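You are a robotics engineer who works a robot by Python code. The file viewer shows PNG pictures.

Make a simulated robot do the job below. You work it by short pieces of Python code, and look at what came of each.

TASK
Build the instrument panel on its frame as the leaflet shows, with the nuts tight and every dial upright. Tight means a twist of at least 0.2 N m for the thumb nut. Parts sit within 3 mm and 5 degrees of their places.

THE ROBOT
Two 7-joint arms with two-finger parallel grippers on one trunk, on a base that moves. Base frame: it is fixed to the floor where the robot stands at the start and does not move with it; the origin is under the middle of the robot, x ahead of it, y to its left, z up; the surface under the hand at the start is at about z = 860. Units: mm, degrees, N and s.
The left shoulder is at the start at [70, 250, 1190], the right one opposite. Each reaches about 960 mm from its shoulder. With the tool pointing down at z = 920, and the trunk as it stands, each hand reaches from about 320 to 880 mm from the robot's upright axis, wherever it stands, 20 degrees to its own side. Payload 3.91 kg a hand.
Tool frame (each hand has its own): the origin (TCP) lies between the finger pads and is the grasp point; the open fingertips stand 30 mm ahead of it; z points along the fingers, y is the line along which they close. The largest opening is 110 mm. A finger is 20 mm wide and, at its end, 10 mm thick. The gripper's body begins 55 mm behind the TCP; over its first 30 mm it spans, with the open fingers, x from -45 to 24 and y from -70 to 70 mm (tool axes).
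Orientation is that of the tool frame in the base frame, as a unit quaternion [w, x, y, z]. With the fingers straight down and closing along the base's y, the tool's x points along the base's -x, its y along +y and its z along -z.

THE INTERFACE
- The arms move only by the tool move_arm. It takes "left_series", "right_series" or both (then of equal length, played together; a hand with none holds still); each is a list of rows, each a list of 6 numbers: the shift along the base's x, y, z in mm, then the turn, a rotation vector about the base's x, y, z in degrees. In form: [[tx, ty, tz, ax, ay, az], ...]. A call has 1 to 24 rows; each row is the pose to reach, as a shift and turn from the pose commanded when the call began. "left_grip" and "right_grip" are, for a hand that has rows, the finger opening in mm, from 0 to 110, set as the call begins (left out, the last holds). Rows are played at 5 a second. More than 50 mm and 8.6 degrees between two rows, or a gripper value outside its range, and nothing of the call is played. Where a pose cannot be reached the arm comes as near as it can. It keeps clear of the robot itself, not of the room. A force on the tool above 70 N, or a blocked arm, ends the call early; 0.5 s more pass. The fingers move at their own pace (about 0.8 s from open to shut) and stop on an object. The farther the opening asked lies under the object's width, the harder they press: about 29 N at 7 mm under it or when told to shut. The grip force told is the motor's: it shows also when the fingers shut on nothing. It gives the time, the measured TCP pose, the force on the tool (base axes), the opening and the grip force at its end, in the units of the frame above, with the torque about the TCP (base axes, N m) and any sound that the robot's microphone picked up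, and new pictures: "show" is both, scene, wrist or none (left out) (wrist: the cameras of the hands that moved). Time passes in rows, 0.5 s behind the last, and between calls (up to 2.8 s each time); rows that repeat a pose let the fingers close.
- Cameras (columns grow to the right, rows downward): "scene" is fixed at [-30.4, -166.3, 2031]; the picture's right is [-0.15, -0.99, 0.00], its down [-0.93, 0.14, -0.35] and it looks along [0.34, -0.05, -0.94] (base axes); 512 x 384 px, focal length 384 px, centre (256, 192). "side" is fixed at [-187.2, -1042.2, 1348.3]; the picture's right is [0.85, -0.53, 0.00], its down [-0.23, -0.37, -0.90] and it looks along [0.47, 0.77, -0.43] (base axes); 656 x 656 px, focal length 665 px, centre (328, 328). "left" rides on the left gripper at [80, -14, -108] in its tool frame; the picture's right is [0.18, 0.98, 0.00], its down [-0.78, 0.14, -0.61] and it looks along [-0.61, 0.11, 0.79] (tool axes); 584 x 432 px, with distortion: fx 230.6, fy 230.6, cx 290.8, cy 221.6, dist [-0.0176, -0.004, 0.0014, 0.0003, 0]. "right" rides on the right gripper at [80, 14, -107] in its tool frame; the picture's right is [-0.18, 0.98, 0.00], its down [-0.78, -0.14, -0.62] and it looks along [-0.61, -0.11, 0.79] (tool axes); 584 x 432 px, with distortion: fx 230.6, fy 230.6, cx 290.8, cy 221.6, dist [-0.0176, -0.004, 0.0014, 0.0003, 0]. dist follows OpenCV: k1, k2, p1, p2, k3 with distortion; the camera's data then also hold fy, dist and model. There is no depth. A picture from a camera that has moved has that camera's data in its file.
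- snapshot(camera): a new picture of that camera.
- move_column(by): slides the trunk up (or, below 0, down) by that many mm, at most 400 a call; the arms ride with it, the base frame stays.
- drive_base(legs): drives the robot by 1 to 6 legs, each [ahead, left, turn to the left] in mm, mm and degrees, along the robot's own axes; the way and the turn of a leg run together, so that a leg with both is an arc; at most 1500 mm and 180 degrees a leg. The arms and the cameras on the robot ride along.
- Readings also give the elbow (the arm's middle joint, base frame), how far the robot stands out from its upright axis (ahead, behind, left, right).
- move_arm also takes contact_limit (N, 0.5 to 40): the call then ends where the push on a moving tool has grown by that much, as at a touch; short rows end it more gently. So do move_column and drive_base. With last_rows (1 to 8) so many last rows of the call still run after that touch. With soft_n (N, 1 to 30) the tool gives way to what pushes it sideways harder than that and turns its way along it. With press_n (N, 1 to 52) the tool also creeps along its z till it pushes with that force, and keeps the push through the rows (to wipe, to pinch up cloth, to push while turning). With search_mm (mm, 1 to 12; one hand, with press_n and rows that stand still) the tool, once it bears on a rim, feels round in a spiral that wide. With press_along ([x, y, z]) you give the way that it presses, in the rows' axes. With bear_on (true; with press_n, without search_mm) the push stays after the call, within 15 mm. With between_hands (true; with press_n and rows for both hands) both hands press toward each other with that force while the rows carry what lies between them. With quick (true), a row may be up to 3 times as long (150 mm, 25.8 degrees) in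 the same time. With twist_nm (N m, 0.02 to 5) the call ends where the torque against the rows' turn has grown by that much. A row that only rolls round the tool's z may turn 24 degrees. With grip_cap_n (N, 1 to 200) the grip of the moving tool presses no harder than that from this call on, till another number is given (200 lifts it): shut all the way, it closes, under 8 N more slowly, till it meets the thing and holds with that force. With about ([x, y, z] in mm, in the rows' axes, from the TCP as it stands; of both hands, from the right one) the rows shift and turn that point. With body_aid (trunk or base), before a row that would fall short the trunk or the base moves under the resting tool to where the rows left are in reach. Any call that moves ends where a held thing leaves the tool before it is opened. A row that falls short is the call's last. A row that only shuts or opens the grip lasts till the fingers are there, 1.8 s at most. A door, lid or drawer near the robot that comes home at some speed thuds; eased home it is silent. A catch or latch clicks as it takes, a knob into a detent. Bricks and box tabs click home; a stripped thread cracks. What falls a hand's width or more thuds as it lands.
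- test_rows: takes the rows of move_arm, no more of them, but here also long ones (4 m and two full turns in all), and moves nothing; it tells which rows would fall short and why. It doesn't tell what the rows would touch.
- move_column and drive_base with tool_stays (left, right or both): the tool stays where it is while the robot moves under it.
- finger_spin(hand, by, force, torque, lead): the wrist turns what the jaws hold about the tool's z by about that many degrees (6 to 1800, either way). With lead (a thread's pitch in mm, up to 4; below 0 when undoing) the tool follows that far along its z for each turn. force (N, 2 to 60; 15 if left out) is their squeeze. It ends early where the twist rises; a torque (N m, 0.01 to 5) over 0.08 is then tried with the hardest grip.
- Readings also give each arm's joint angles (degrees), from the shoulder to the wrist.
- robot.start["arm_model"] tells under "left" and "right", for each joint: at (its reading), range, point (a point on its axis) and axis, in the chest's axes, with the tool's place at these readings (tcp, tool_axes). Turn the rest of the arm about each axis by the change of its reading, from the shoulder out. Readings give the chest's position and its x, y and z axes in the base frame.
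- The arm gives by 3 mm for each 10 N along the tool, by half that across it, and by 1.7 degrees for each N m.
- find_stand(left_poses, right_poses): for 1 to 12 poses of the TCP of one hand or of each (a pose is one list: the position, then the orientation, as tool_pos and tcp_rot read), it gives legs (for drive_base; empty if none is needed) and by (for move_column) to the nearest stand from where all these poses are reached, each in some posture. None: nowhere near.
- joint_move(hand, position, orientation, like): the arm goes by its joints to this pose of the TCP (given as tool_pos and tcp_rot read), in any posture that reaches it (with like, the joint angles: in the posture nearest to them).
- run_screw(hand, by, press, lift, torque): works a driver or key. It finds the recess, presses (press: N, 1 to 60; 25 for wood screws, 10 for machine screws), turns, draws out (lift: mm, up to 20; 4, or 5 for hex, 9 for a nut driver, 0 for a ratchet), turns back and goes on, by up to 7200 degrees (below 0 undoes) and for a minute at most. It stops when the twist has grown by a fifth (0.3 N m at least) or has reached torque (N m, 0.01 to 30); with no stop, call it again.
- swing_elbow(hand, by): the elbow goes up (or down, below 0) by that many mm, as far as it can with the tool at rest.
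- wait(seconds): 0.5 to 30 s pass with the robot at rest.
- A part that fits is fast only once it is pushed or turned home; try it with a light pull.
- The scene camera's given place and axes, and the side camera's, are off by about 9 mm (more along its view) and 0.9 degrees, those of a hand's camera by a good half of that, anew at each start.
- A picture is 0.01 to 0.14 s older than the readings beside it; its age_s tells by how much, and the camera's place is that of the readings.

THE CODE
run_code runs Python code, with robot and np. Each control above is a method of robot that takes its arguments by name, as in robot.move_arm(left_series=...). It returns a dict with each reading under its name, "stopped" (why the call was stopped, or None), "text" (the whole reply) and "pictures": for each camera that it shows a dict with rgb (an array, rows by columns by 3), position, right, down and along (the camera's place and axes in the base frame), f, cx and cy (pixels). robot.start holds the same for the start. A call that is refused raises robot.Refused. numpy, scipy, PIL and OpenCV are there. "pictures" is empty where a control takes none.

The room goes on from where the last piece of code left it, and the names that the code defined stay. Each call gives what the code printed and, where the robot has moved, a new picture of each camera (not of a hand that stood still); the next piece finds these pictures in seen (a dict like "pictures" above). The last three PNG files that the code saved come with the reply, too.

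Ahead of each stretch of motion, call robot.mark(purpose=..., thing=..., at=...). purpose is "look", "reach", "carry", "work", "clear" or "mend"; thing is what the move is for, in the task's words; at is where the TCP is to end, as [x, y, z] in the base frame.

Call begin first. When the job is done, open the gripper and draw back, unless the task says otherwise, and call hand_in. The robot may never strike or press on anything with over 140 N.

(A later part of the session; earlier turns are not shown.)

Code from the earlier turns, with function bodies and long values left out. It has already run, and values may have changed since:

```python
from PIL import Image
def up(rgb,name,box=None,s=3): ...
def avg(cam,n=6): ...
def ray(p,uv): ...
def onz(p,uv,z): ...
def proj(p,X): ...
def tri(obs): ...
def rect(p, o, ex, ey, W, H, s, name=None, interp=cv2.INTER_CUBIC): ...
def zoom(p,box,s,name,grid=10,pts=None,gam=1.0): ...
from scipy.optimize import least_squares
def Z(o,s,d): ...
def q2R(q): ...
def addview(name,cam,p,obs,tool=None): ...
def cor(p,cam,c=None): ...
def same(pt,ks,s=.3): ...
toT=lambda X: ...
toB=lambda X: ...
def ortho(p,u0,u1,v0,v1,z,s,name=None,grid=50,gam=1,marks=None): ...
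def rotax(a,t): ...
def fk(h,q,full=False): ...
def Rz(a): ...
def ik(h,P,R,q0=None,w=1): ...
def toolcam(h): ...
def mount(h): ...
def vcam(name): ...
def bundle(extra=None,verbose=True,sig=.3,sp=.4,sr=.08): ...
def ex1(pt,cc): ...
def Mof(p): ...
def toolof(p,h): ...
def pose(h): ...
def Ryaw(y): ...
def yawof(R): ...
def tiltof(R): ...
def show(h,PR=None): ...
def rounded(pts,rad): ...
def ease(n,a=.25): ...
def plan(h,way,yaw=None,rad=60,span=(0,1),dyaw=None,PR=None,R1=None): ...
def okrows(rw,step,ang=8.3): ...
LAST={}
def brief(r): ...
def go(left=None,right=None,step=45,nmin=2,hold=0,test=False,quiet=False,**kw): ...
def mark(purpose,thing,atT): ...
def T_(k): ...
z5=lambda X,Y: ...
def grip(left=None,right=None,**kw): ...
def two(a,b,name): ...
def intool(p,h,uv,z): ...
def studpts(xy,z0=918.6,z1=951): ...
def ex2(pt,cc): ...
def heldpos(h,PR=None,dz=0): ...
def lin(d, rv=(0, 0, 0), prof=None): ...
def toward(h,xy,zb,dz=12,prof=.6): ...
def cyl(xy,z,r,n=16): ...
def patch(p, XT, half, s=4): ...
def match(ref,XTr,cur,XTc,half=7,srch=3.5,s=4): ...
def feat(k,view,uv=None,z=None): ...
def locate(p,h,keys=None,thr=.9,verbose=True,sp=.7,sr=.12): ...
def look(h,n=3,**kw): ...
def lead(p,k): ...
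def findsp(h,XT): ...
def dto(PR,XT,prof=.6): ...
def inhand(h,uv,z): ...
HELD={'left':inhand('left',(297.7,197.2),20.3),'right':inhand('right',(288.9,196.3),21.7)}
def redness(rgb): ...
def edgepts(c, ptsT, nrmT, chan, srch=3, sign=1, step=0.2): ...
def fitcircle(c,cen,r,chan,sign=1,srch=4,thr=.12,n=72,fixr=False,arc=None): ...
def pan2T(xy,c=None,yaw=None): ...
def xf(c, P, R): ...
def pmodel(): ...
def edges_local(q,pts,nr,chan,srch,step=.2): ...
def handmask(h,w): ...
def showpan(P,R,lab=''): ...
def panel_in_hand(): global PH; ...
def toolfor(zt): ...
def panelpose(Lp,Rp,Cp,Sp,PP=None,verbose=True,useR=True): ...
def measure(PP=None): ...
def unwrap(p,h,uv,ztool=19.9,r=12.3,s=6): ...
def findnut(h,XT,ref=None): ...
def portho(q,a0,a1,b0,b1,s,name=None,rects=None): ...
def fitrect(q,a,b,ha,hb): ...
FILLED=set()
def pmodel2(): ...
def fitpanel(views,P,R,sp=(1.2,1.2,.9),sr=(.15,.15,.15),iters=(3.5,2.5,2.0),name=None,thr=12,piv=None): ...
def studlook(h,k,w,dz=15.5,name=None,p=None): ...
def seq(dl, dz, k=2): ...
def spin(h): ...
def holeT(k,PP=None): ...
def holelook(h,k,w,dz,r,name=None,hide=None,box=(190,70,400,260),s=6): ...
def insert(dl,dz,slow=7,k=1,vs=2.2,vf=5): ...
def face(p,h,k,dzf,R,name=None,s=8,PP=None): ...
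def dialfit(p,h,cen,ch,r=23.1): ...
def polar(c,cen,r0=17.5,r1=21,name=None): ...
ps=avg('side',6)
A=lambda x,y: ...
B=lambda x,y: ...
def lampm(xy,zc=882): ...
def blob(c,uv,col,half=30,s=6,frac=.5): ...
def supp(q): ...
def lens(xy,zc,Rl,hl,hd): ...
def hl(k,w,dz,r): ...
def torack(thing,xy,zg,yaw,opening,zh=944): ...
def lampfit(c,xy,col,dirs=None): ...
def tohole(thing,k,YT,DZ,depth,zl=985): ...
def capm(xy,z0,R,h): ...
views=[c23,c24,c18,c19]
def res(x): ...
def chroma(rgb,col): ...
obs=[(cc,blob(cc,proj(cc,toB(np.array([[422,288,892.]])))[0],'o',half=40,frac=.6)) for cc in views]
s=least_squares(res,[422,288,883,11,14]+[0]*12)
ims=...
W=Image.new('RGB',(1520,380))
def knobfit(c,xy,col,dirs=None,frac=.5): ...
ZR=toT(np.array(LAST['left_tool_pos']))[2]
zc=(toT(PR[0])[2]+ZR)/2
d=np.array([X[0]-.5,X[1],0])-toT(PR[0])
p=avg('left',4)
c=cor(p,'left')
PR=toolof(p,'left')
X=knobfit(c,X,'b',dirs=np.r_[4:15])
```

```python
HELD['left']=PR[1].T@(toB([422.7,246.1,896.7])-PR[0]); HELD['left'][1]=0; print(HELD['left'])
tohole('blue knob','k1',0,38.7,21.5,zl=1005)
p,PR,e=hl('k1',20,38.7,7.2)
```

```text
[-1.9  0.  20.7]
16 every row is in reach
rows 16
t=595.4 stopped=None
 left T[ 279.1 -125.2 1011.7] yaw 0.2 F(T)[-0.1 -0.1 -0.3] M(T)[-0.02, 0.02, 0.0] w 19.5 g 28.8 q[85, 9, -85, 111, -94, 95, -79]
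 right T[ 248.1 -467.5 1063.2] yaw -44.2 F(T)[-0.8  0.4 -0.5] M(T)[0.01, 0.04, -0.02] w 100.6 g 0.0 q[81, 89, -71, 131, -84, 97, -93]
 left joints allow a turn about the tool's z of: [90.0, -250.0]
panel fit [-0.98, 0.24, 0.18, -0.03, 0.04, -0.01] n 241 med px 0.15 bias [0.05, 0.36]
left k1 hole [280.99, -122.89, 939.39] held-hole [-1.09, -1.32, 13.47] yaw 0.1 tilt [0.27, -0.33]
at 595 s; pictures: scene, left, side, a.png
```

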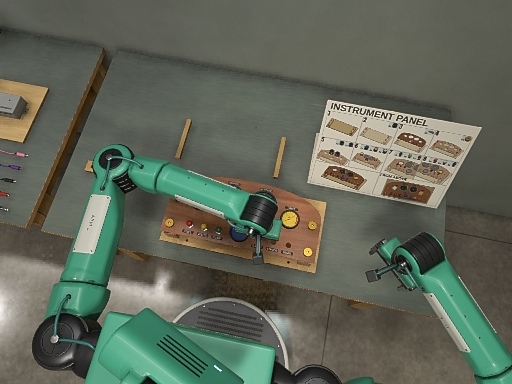

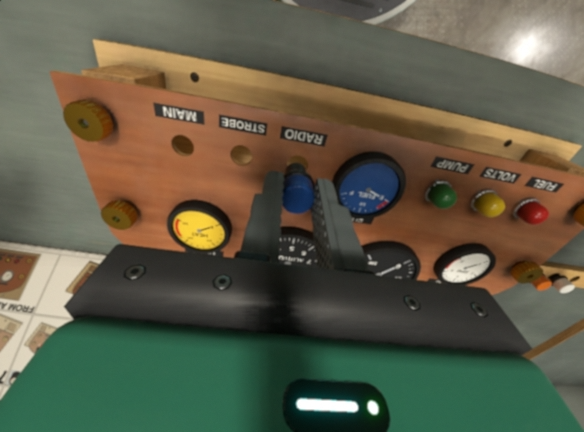

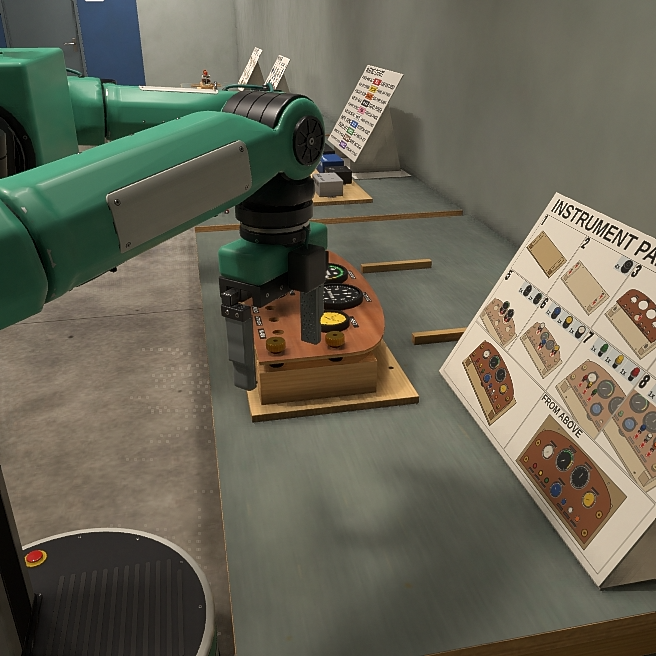

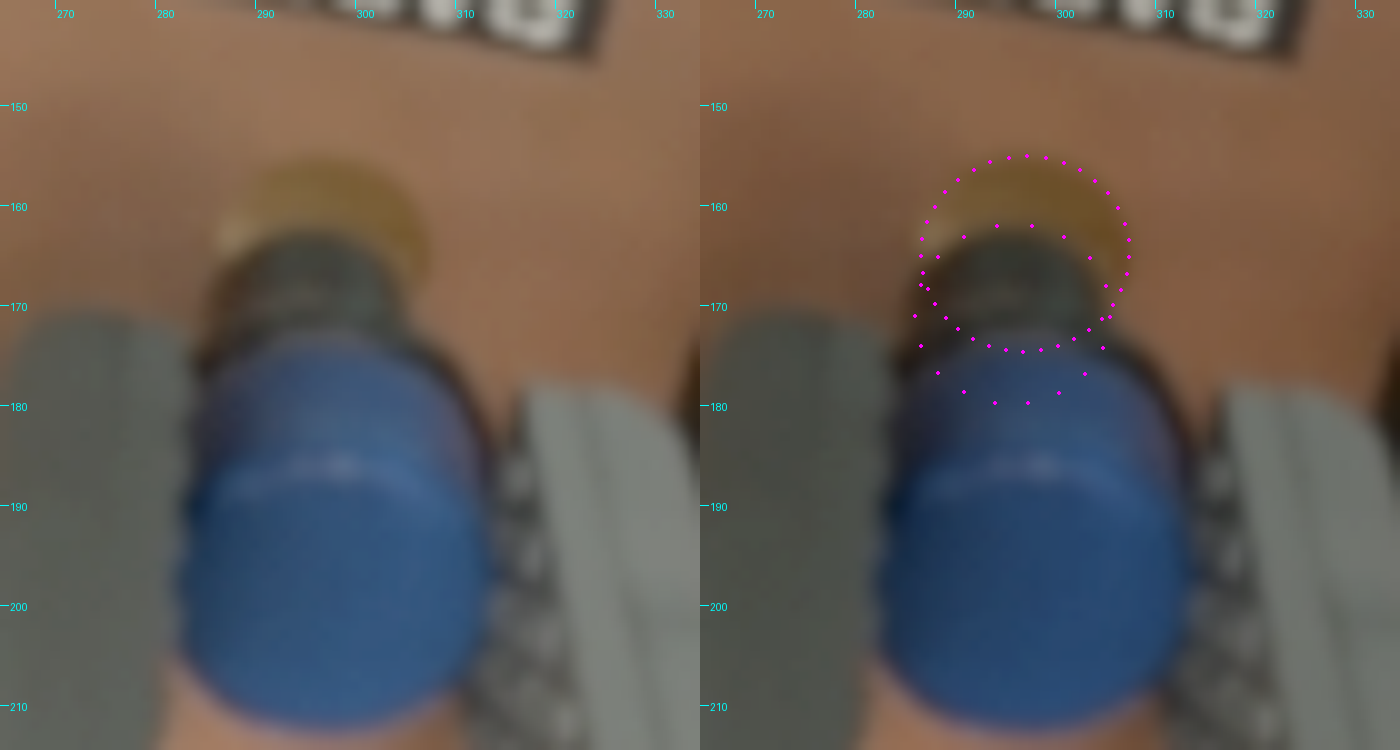

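```python
HELD['left']=HELD['left']+[-.4,-.5,0]; e=e+[.4,-.5,0]
go(left=lin([-e[0]*.6,-e[1]*.6,-(e[2]-3.5)],prof=.7),nmin=3,step=8,quiet=True)
p,PR,e=hl('k1',20,38.7,7.2)
```

```text
panel fit [-0.11, 0.31, -0.2, 0.04, -0.01, -0.11] n 235 med px 0.16 bias [0.02, 0.34]
left k1 hole [281.9, -122.73, 939.0] held-hole [0.01, -2.2, 3.48] yaw -0.0 tilt [0.27, -0.23]
at 596 s; pictures: scene, left, side, a.png
```

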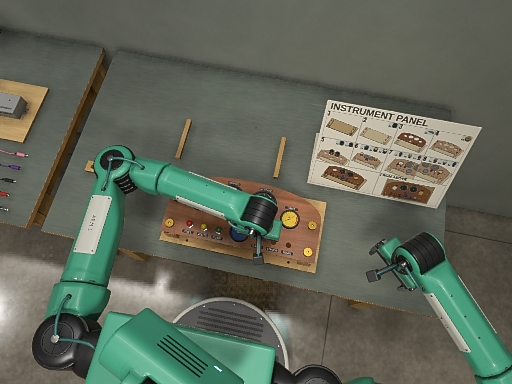

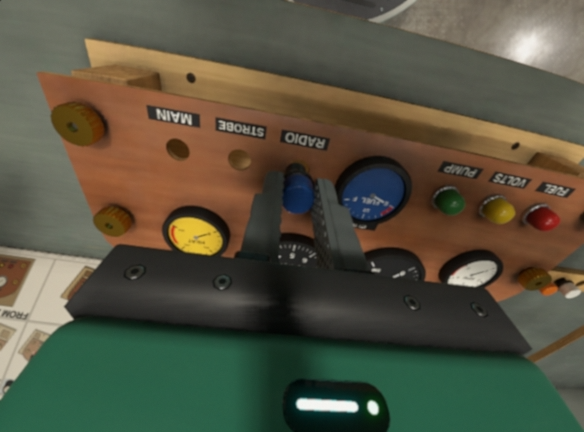

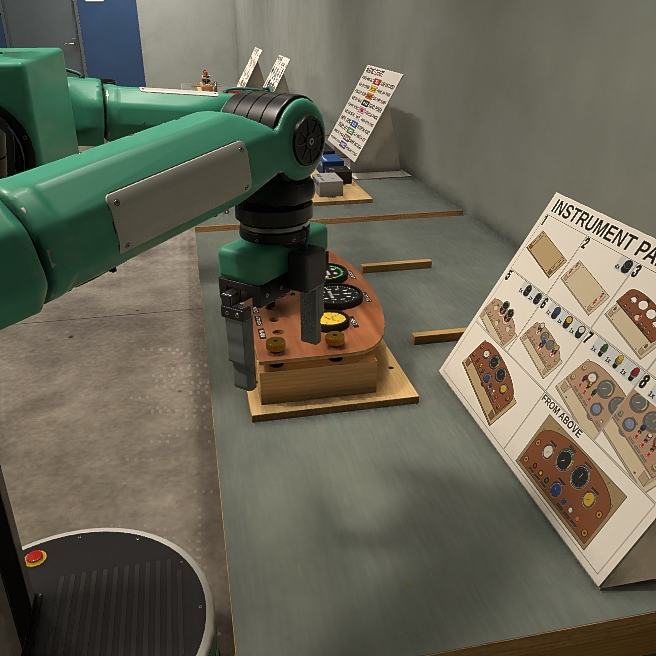

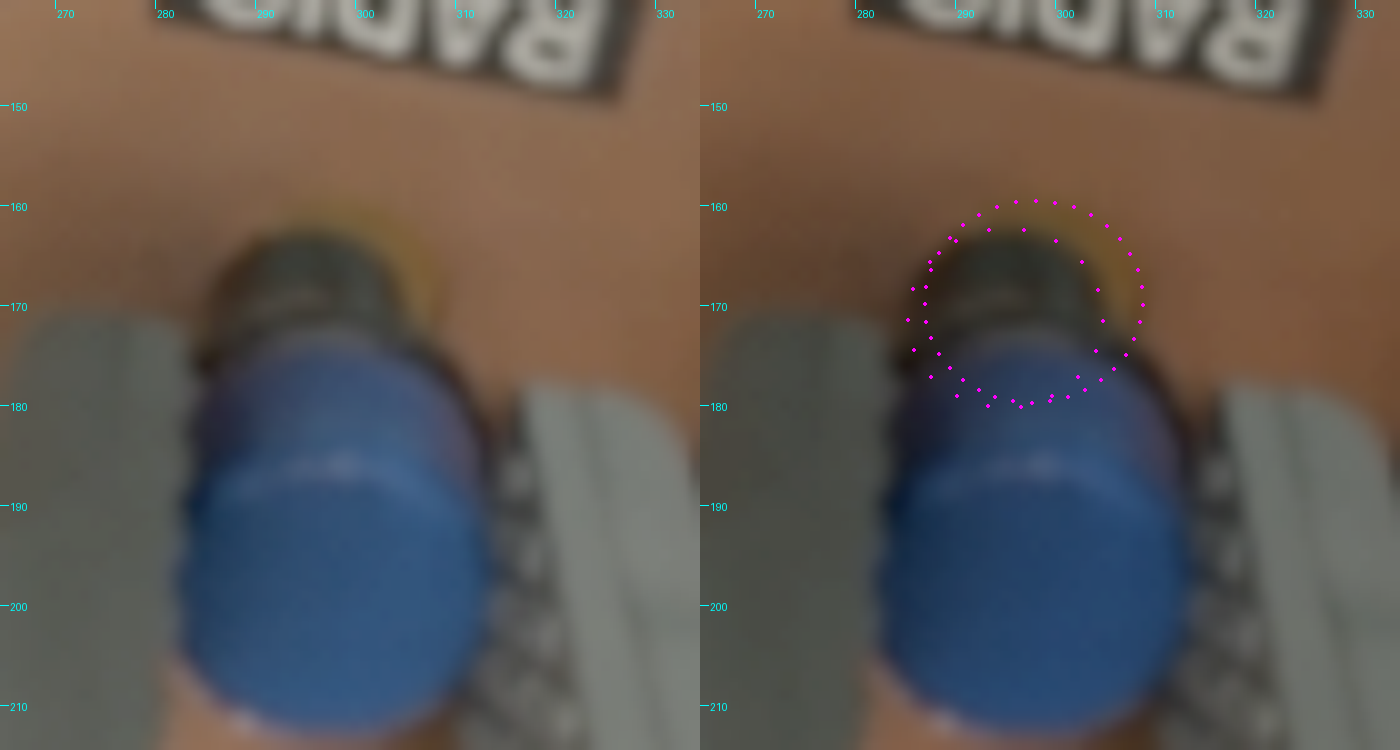

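```python
r=robot.move_arm(left_series=insert(-e[:2]*.92,e[2]+21.5+2,slow=7,vf=4),contact_limit=7); brief(r)
p,PR,e=hl('k1',20,38.7,7.2)
```

```text
t=598.8 stopped=None
 left T[ 280.2 -122.8  977.2] yaw -0.0 F(T)[-2.1 -4.1  1.2] M(T)[-0.04, 0.09, -0.03] w 19.5 g 29.1 q[82, 9, -88, 110, -97, 93, -80]
 right T[ 249.4 -468.5 1062. ] yaw -44.2 F(T)[ 0.6  0.5 -0.3] M(T)[-0.04, 0.01, 0.02] w 100.6 g 0.1 q[81, 89, -71, 131, -84, 97, -93]
 left joints allow a turn about the tool's z of: [90.0, -250.0]
 heard: snap
panel fit [-0.25, -0.27, -1.87, 0.1, 0.04, 0.07] n 198 med px 0.14 bias [-0.06, 0.37]
left k1 hole [281.74, -123.37, 937.34] held-hole [0.02, -0.63, -21.57] yaw 0.1 tilt [-0.08, -0.23]
at 599 s; pictures: scene, left, side, a.png
```

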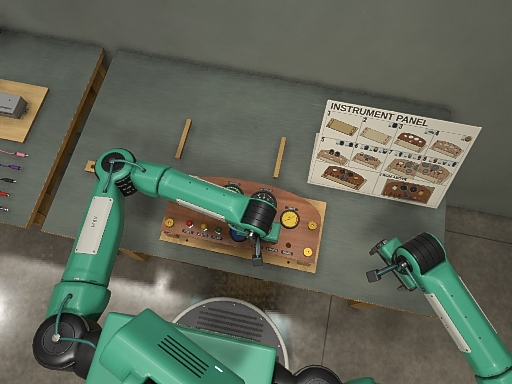

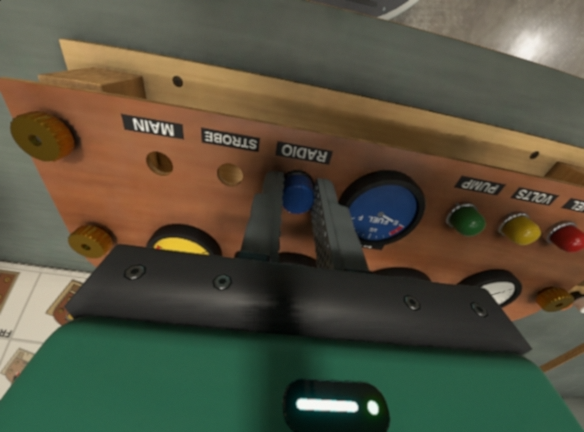

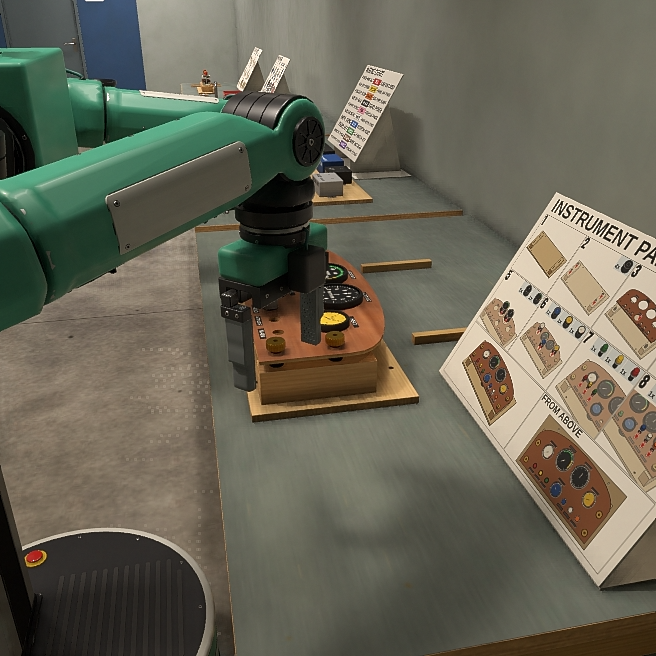

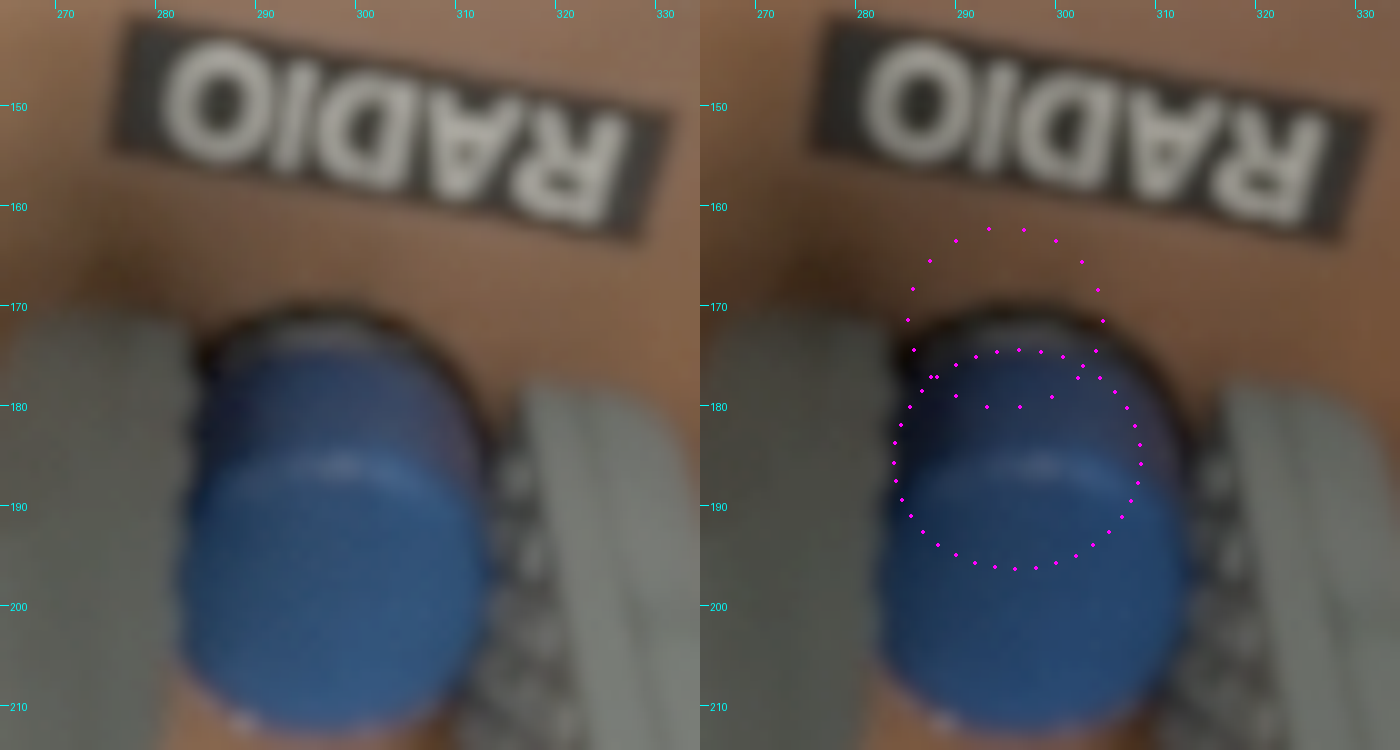

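```python
FILLED.add('k1')
p,c,PR=torack('white knob',(422.4,334),915,0,32,zh=942)
ZR=toT(np.array(LAST['left_tool_pos']))[2]
X=knobfit(c,(422.4,334),'w')
```

```text
17 every row is in reach
rows 17
t=603.9 stopped=None
 left T[424.6 335.1 943.6] yaw -0.0 F(T)[-0.5  0.7 -0.3] M(T)[0.01, -0.02, 0.0] w 31.8 g 0.1 q[78, 64, -85, 103, -96, 85, -141]
 right T[ 248.5 -468.5 1062.7] yaw -44.2 F(T)[0.2 0.1 0.2] M(T)[-0.01, -0.04, 0.01] w 100.6 g 0.0 q[81, 90, -72, 131, -84, 97, -94]
 left joints allow a turn about the tool's z of: [30.0, -310.0]
left T [424.67, 334.58, 943.48] yaw -0.08 tilt [0.36, -0.12]
knob [436.09, 333.95, 17.55] res 4.57
at 604 s; pictures: scene, left, side, b.png
```

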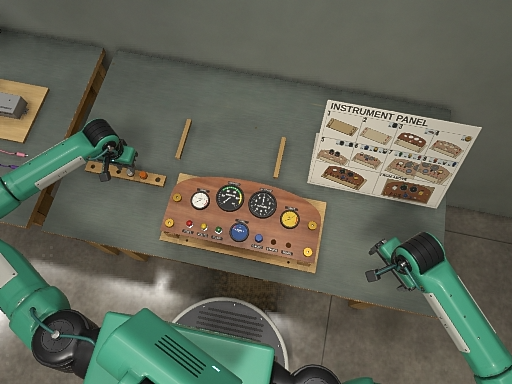

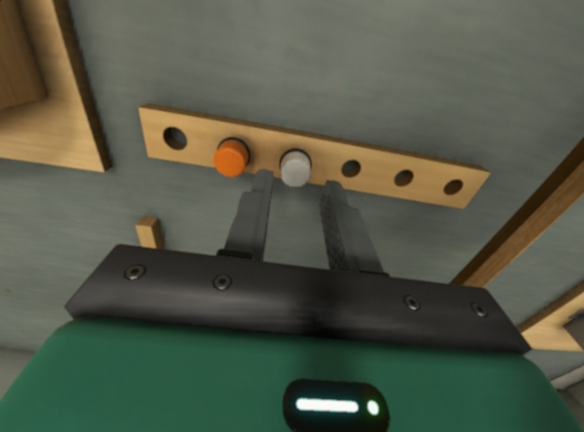

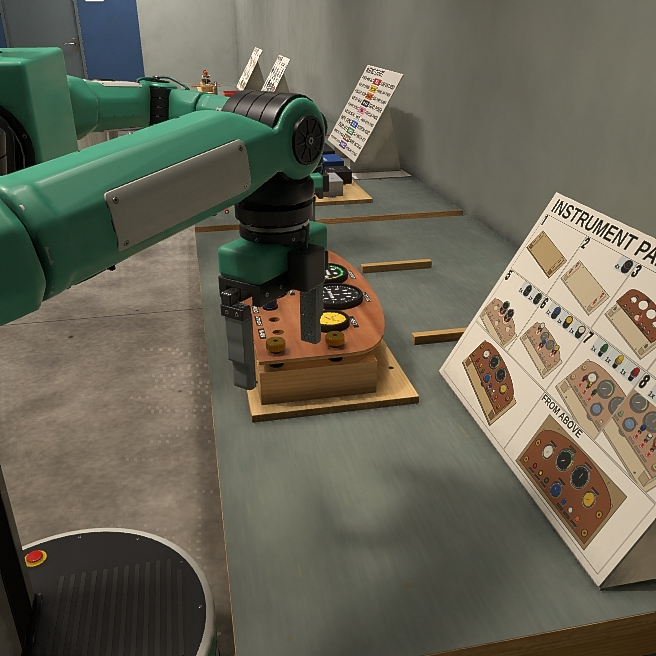

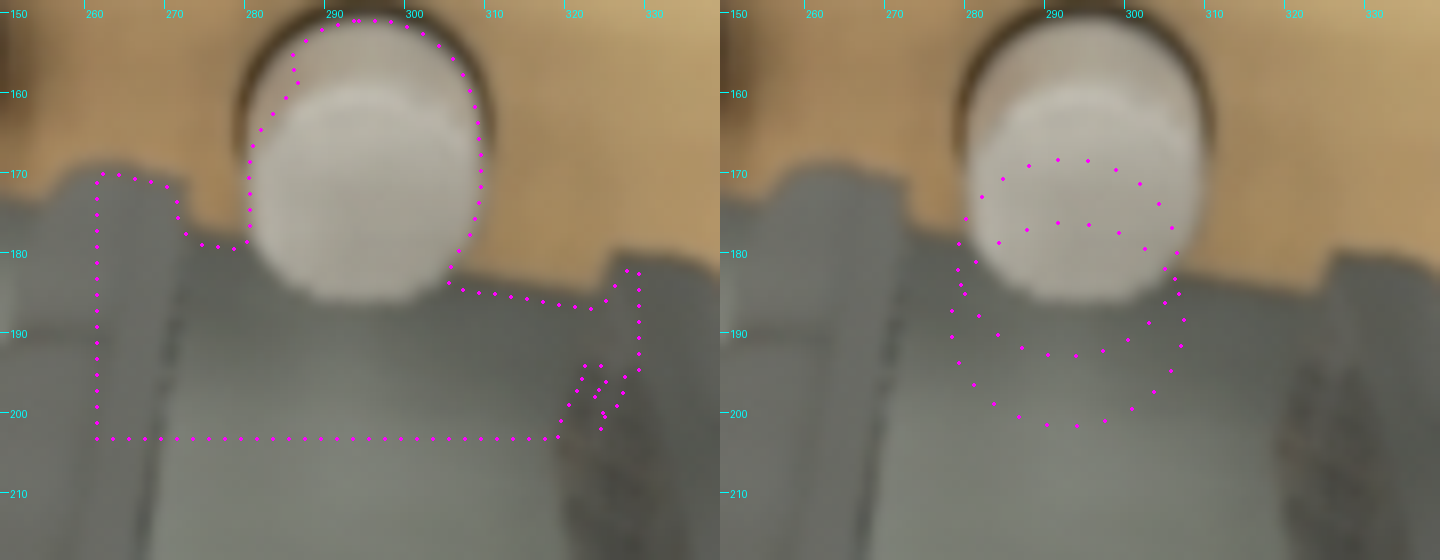

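```python
def chroma(rgb,col):
    a=rgb.astype(float); S=a.sum(2)+30; R_,G_,B_=a[...,0],a[...,1],a[...,2]
    return {'r':(R_-1.7*G_)/S,'y':(G_-1.7*B_)/S,'g':(G_-R_)/S,'b':(B_-R_)/(S+100),'o':(R_-1.25*G_)/(S+250),'w':B_/255}[col]
def knobfit(c,xy,col,dirs=None,frac=.5,b=None):
    q=blob(c,proj(c,toB(np.array([[xy[0],xy[1],892.]])))[0],col,half=34,frac=frac); dirs=np.arange(36) if dirs is None else dirs
    s=least_squares(lambda x:np.r_[(supp(proj(c,capm(x[:2],883,10.4,13.7)))+x[2]-supp(q))[dirs],(x[2]+.3)*(3 if b else .1)],[xy[0],xy[1],0],loss='soft_l1',f_scale=.4)
    print('knob',s.x.round(2).tolist(),'res %.2f'%np.std(s.fun))
    u,v=q.mean(0).astype(int); box=(int(u)-45,int(v)-35,int(u)+45,int(v)+35)
    two(zoom(c,box,8,None,10,q[::12],gam=.7),zoom(c,box,8,None,10,proj(c,capm(s.x[:2],883,10.5,13.7)[:96:2]),gam=.7),'b.png')
    return s.x[:2]
X=knobfit(c,(422.4,334),'w')
```

```text
knob [423.12, 333.05, -0.6] res 0.55
at 604 s; pictures: b.png
```

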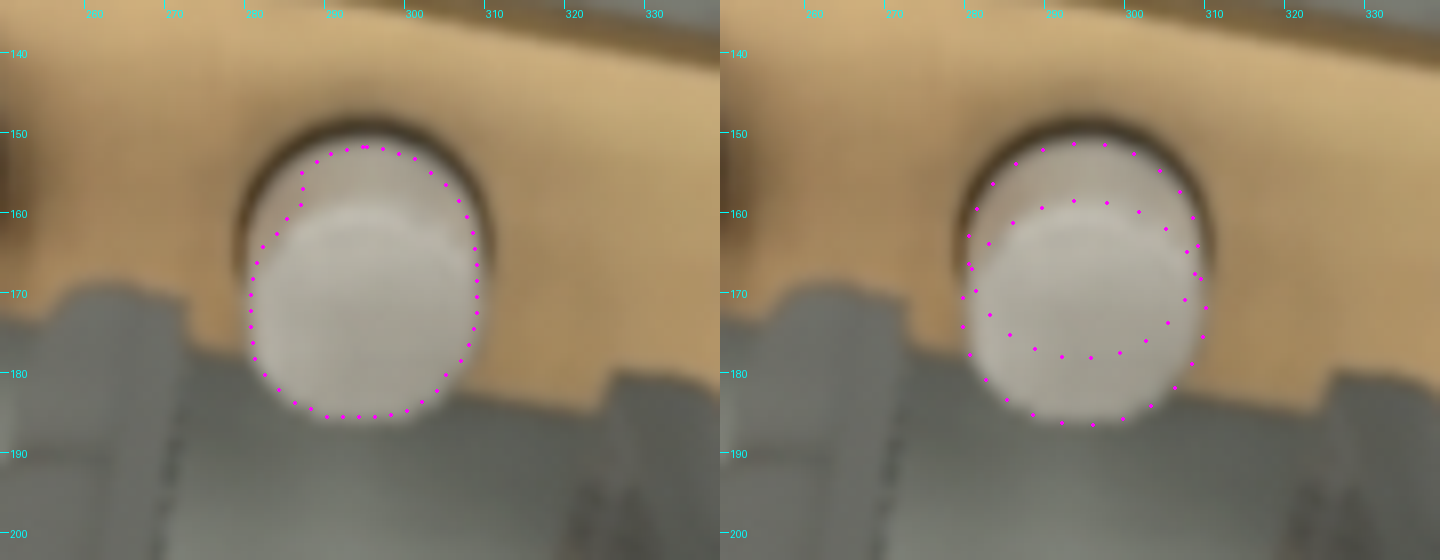

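```python
zc=(toT(PR[0])[2]+ZR)/2
d=np.array([X[0]-.2,X[1],0])-toT(PR[0]); d[2]=915.3-zc; print(d)
go(left=lin([d[0]*.7,d[1]*.7,d[2]],prof=.5),nmin=4,step=10,quiet=True)
r=grip(left=0)
p=avg('left',4); c=cor(p,'left'); PR=toolof(p,'left'); show('left',PR); L28=p
X=knobfit(c,X,'w',dirs=np.r_[5:14],b=True,frac=.35)
if 18.8<r['left_width']<20.5:
    HELD['left']=PR[1].T@(toB([X[0],X[1],896.7])-PR[0]); HELD['left'][1]=-.1; print(HELD['left'])
    HELD['left'][0]=np.clip(HELD['left'][0],-3,3)
    tohole('white knob','k2',0,38.7,21.5,zl=1000)
    p,PR,e=hl('k2',20,38.7,7.2)
```

```text
[ -1.8  -1.5 -28.2]
t=605.8 stopped=None
 left T[421.7 334.5 915.3] yaw -0.1 F(T)[-0.2 -1.3  1.7] M(T)[-0.09, 0.0, -0.02] w 20.0 g 29.4 q[76, 63, -86, 102, -98, 83, -141]
 right T[ 248.4 -468.7 1062.6] yaw -44.2 F(T)[-0.5  0.3 -0.3] M(T)[0.02, 0.02, -0.03] w 100.6 g 0.1 q[81, 90, -72, 131, -84, 97, -94]
 left joints allow a turn about the tool's z of: [30.0, -310.0]
left T [420.73, 334.32, 915.51] yaw -0.12 tilt [0.31, -0.11]
knob [438.73, 334.83, -0.27] res 1.29
[-17.9  -0.1  18.9]
19 every row is in reach
rows 19
t=610.5 stopped=None
 left T[ 282.8 -165.5 1010.4] yaw -0.0 F(T)[-0.2 -0.2 -0.4] M(T)[0.02, -0.02, 0.02] w 20.0 g 28.9 q[86, 2, -86, 104, -93, 95, -79]
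 right T[ 248.7 -469.  1062.6] yaw -44.2 F(T)[-0.1  0.2  0.6] M(T)[0.01, -0.01, 0.01] w 100.6 g 0.1 q[81, 89, -72, 131, -84, 97, -93]
 left joints allow a turn about the tool's z of: [90.0, -250.0]
panel fit [0.52, 0.47, 0.46, 0.06, 0.03, -0.04] n 225 med px 0.16 bias [0.16, 0.31]
left k2 hole [282.34, -166.58, 939.67] held-hole [3.4, 1.03, 13.66] yaw -0.0 tilt [-0.18, 0.38]
at 611 s; pictures: scene, left, side, b.png, a.png
```

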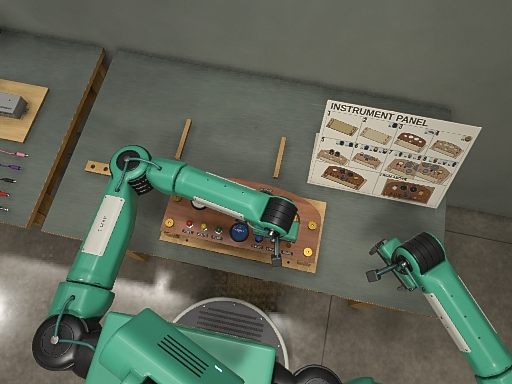

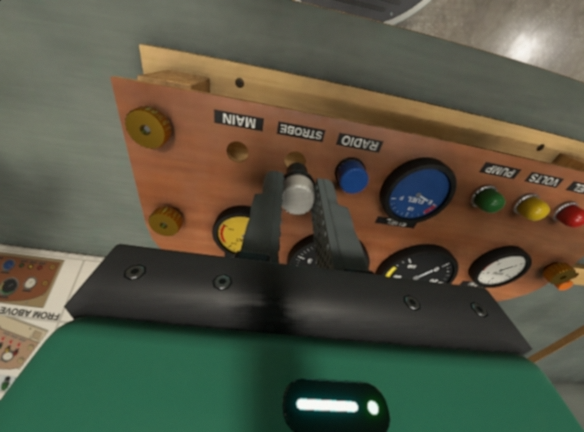

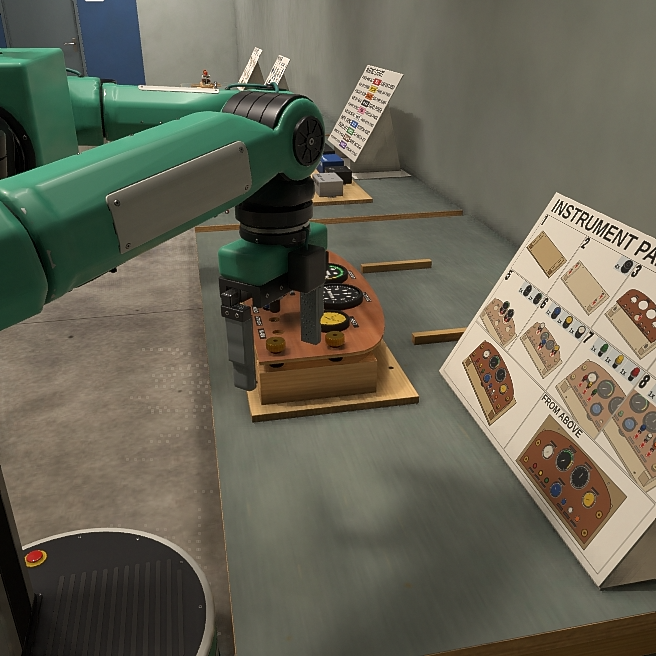

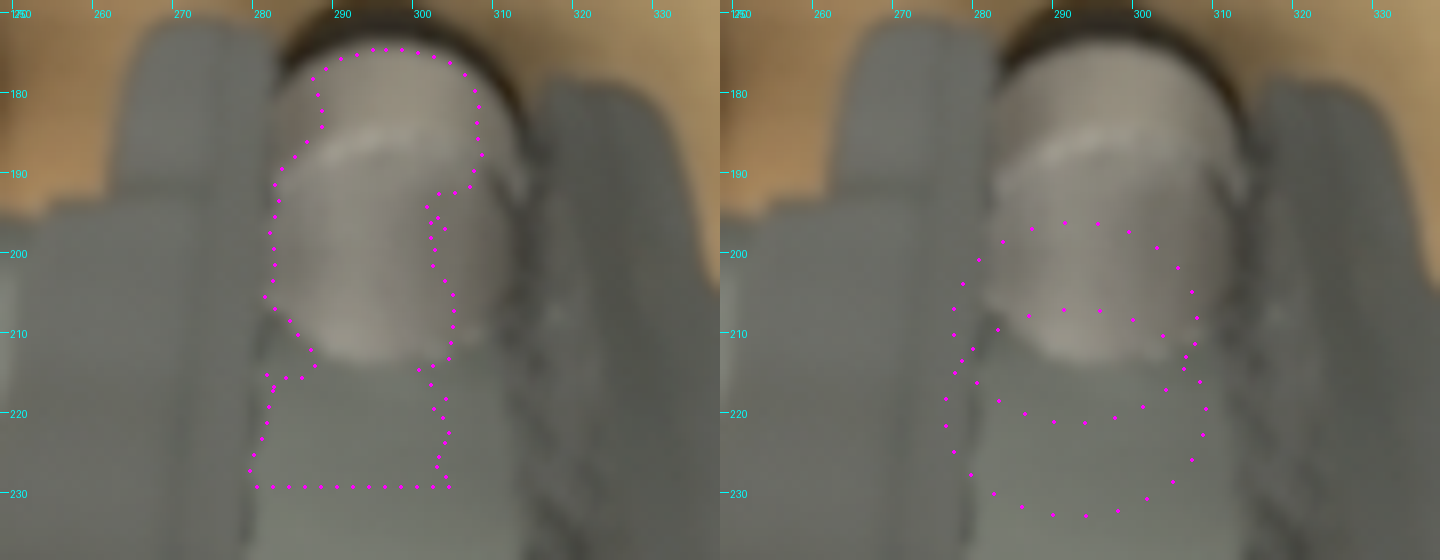

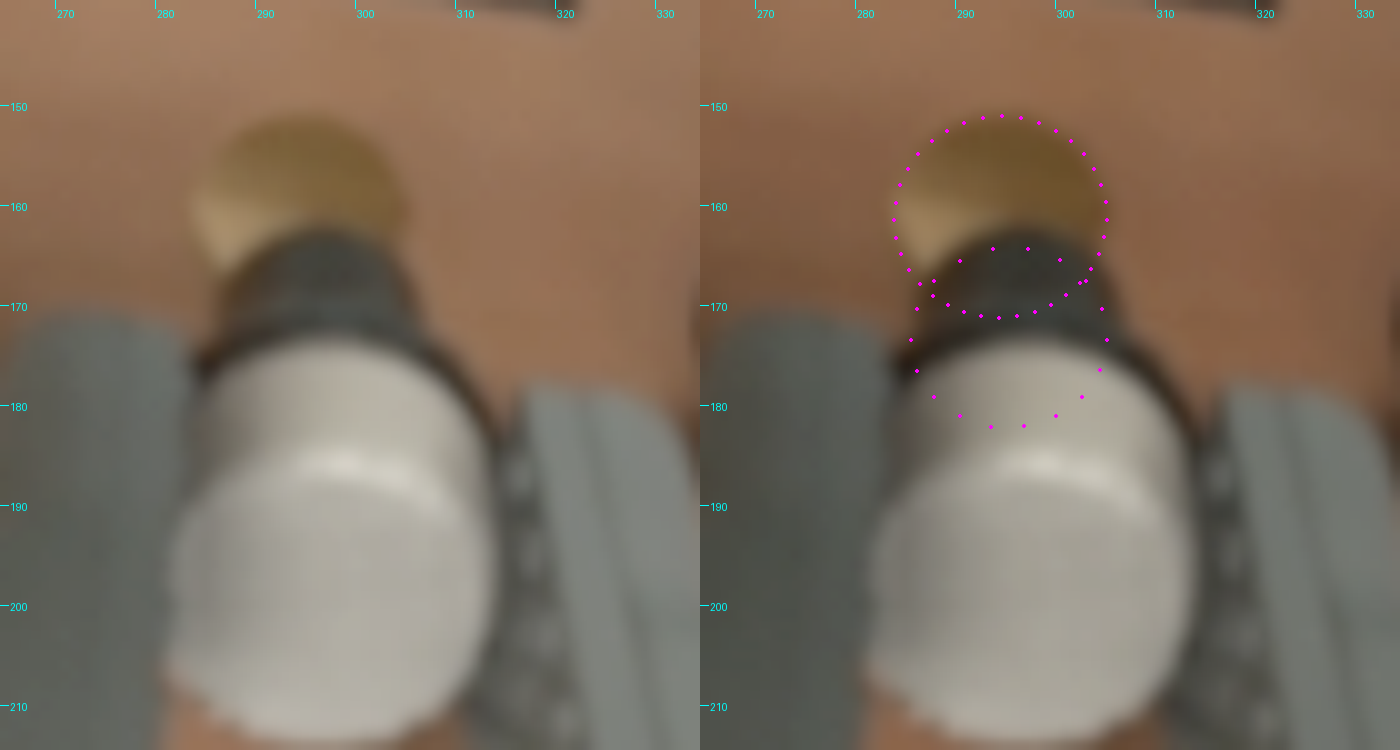

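```python
HELD['left']=HELD['left']+[1.7,.75,0]; e=e+[-1.7,.75,0]
go(left=lin([-e[0]*.7,-e[1]*.7,-(e[2]-3.5)],prof=.7),nmin=3,step=8,quiet=True)
p,PR,e=hl('k2',20,38.7,7.2)
```

```text
panel fit [0.45, -0.12, -0.05, 0.11, 0.03, -0.03] n 208 med px 0.15 bias [-0.01, 0.33]
left k2 hole [282.28, -167.14, 939.16] held-hole [-0.78, 0.67, 3.03] yaw 0.0 tilt [-0.24, 0.48]
at 612 s; pictures: scene, left, side, a.png
```

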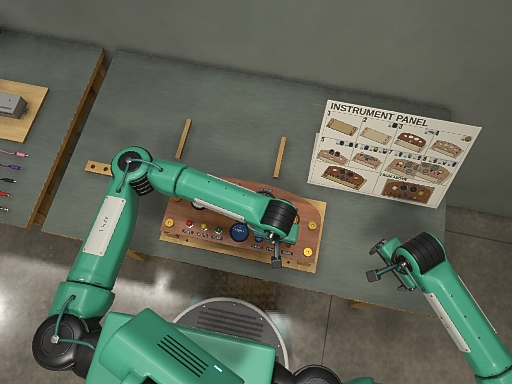

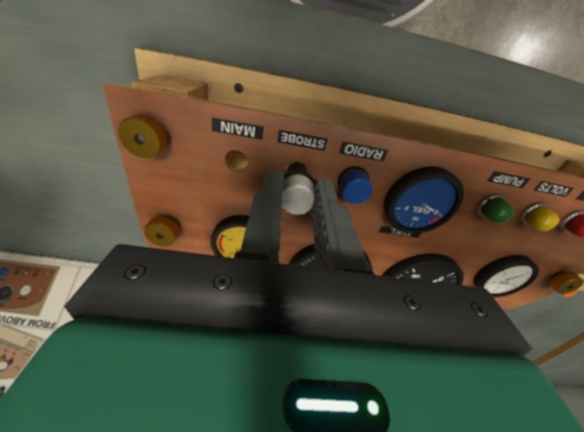

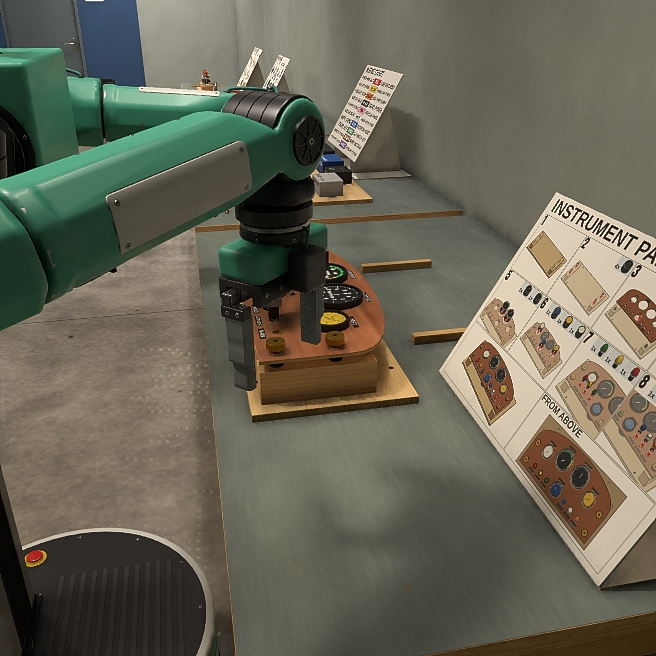

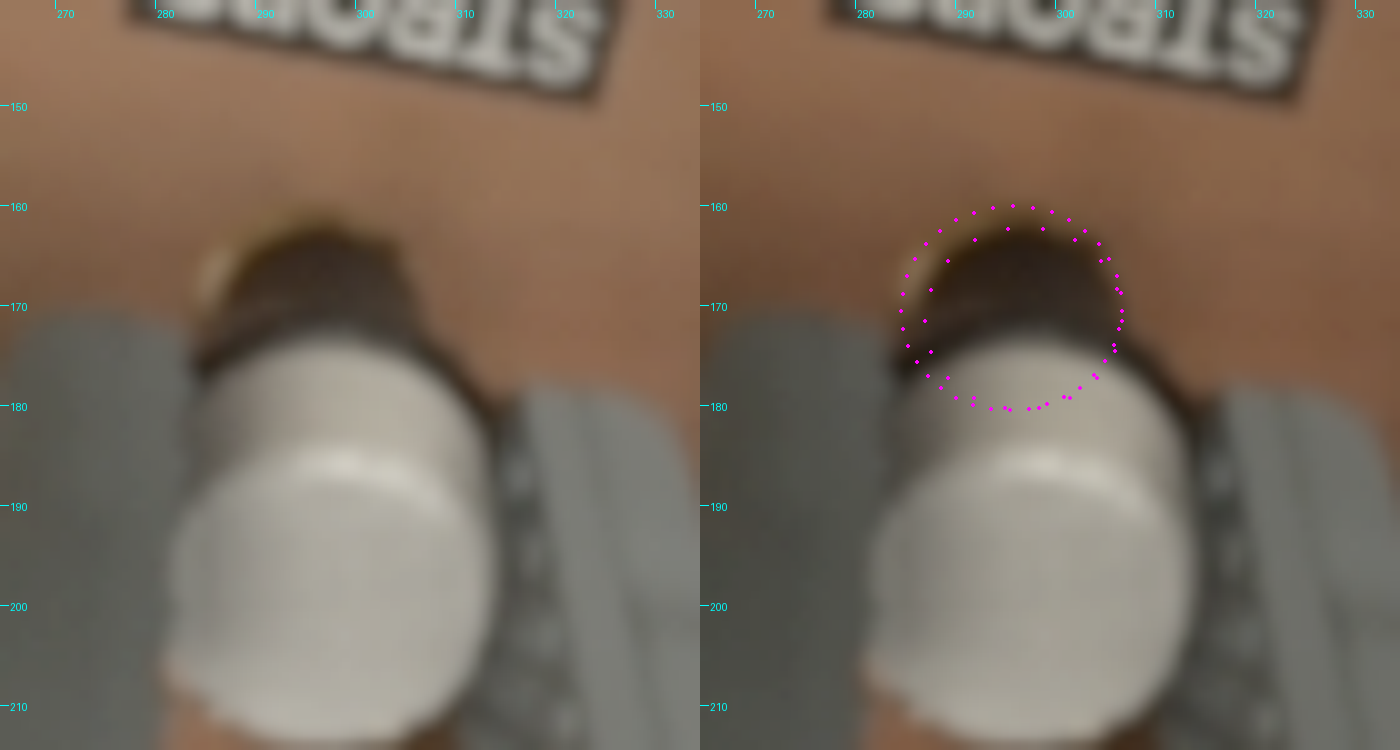

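```python
r=robot.move_arm(left_series=insert(-e[:2]*.85,e[2]+21.5+2,slow=7,vf=4),contact_limit=7); brief(r)
p,PR,e=hl('k2',20,38.7,7.2)
```

```text
t=613.2 stopped=stopped in row 6 (left hand): the force on the tool changed by as much as was asked; the commanded pose now lies on the row's line, as far along as the tool got
 left T[ 280.2 -167.4  996.3] yaw -0.0 F(T)[ 2.   1.6 -1.3] M(T)[0.06, -0.07, 0.04] w 20.0 g 28.5 q[85, 2, -88, 104, -94, 94, -79]
 right T[ 248.7 -468.8 1062.7] yaw -44.2 F(T)[-0.1 -0.4 -0.5] M(T)[-0.03, 0.01, 0.0] w 100.6 g 0.1 q[81, 89, -72, 131, -84, 97, -93]
 left joints allow a turn about the tool's z of: [90.0, -250.0]
 stopped in row 6 (left hand): the force on the tool changed by as much as was asked; the commanded pose now lies on the row's line, as far along as the tool got
panel fit [-0.24, -0.91, -0.27, 0.07, 0.04, -0.1] n 202 med px 0.14 bias [0.01, 0.33]
left k2 hole [281.59, -167.94, 938.95] held-hole [-0.7, -0.18, -1.72] yaw -0.0 tilt [-0.16, 0.53]
at 613 s; pictures: scene, left, side, a.png
```

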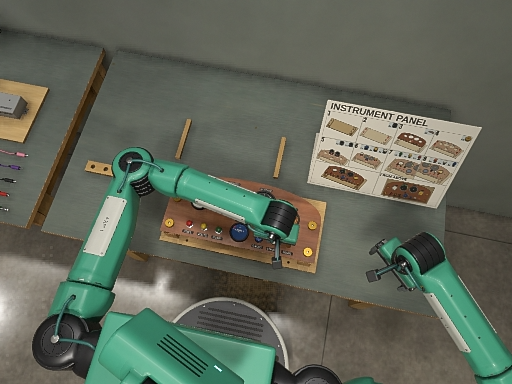

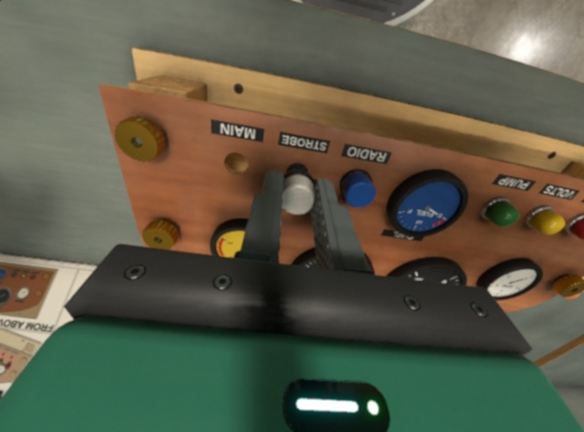

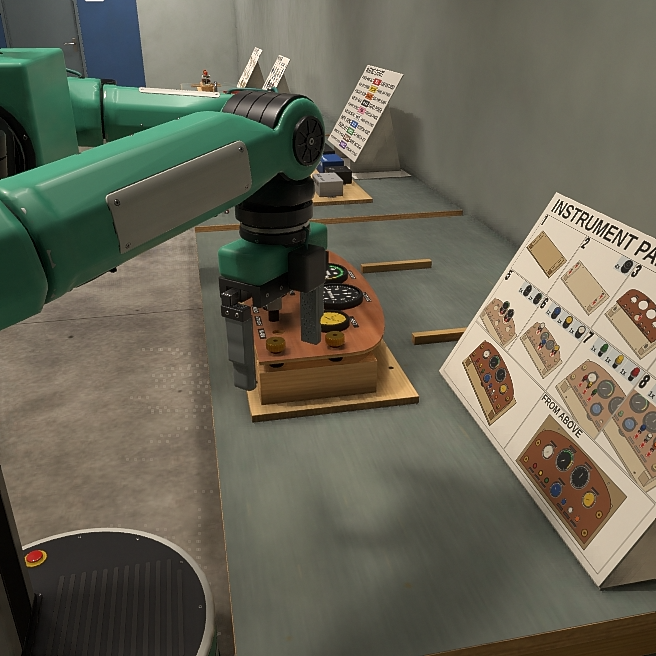

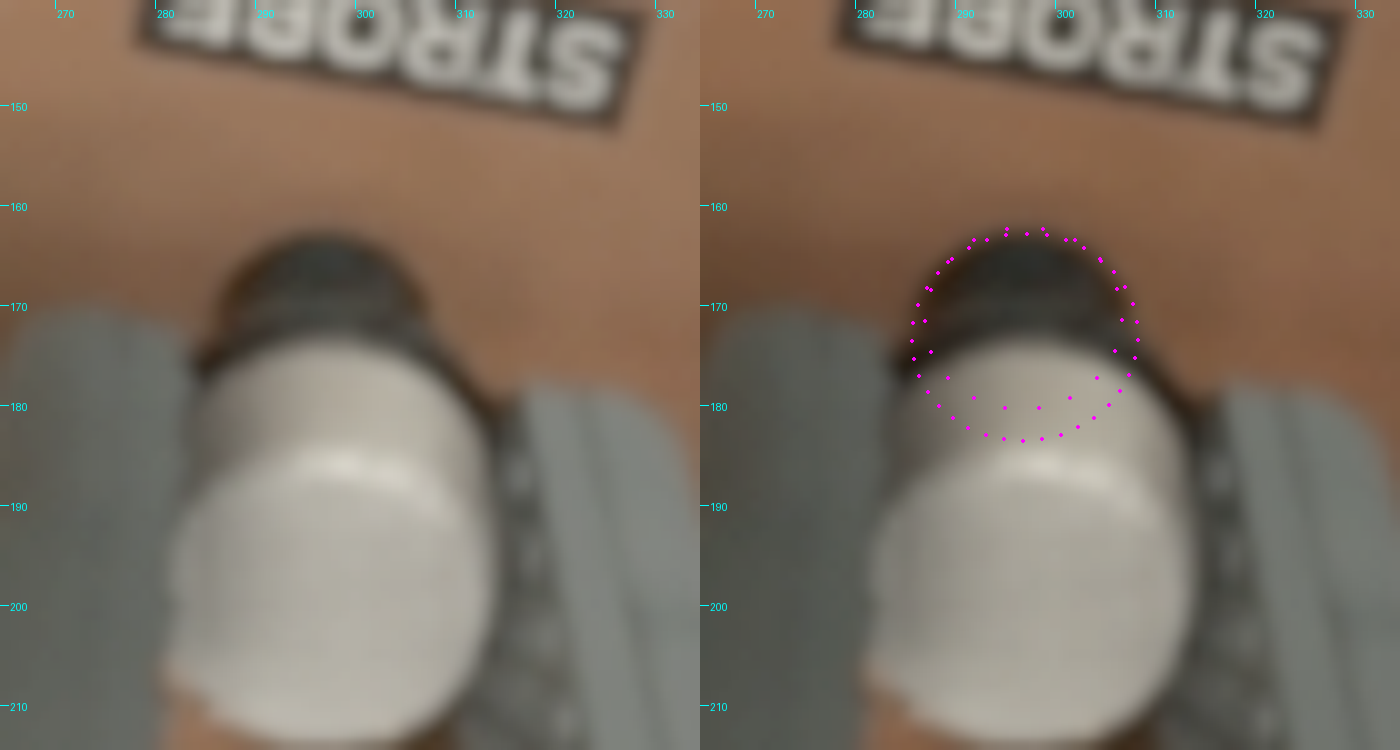

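```python
r=robot.move_arm(left_series=insert([.8,.35],e[2]+21.5+2,slow=2,k=0,vf=4),contact_limit=8); brief(r)
p,PR,e=hl('k2',20,38.7,7.2)
```

```text
t=615.3 stopped=stopped in row 6 (left hand): the force on the tool changed by as much as was asked; the commanded pose now lies on the row's line, as far along as the tool got
 left T[ 281.9 -166.1  975.4] yaw -0.0 F(T)[1.5 3.2 0.9] M(T)[-0.1, -0.05, 0.05] w 20.0 g 28.7 q[84, 2, -89, 104, -96, 92, -79]
 right T[ 248.6 -468.9 1062.7] yaw -44.2 F(T)[ 0.1  0.  -0.5] M(T)[-0.0, -0.05, -0.01] w 100.6 g 0.1 q[81, 89, -72, 131, -84, 97, -94]
 left joints allow a turn about the tool's z of: [90.0, -250.0]
 heard: snap
 stopped in row 6 (left hand): the force on the tool changed by as much as was asked; the commanded pose now lies on the row's line, as far along as the tool got
panel fit [-1.09, 0.44, 0.09, 0.03, 0.06, -0.06] n 181 med px 0.16 bias [-0.04, 0.38]
left k2 hole [280.75, -166.63, 939.31] held-hole [-0.45, 0.54, -21.03] yaw 0.0 tilt [0.1, 0.16]
at 615 s; pictures: scene, left, side, a.png
```

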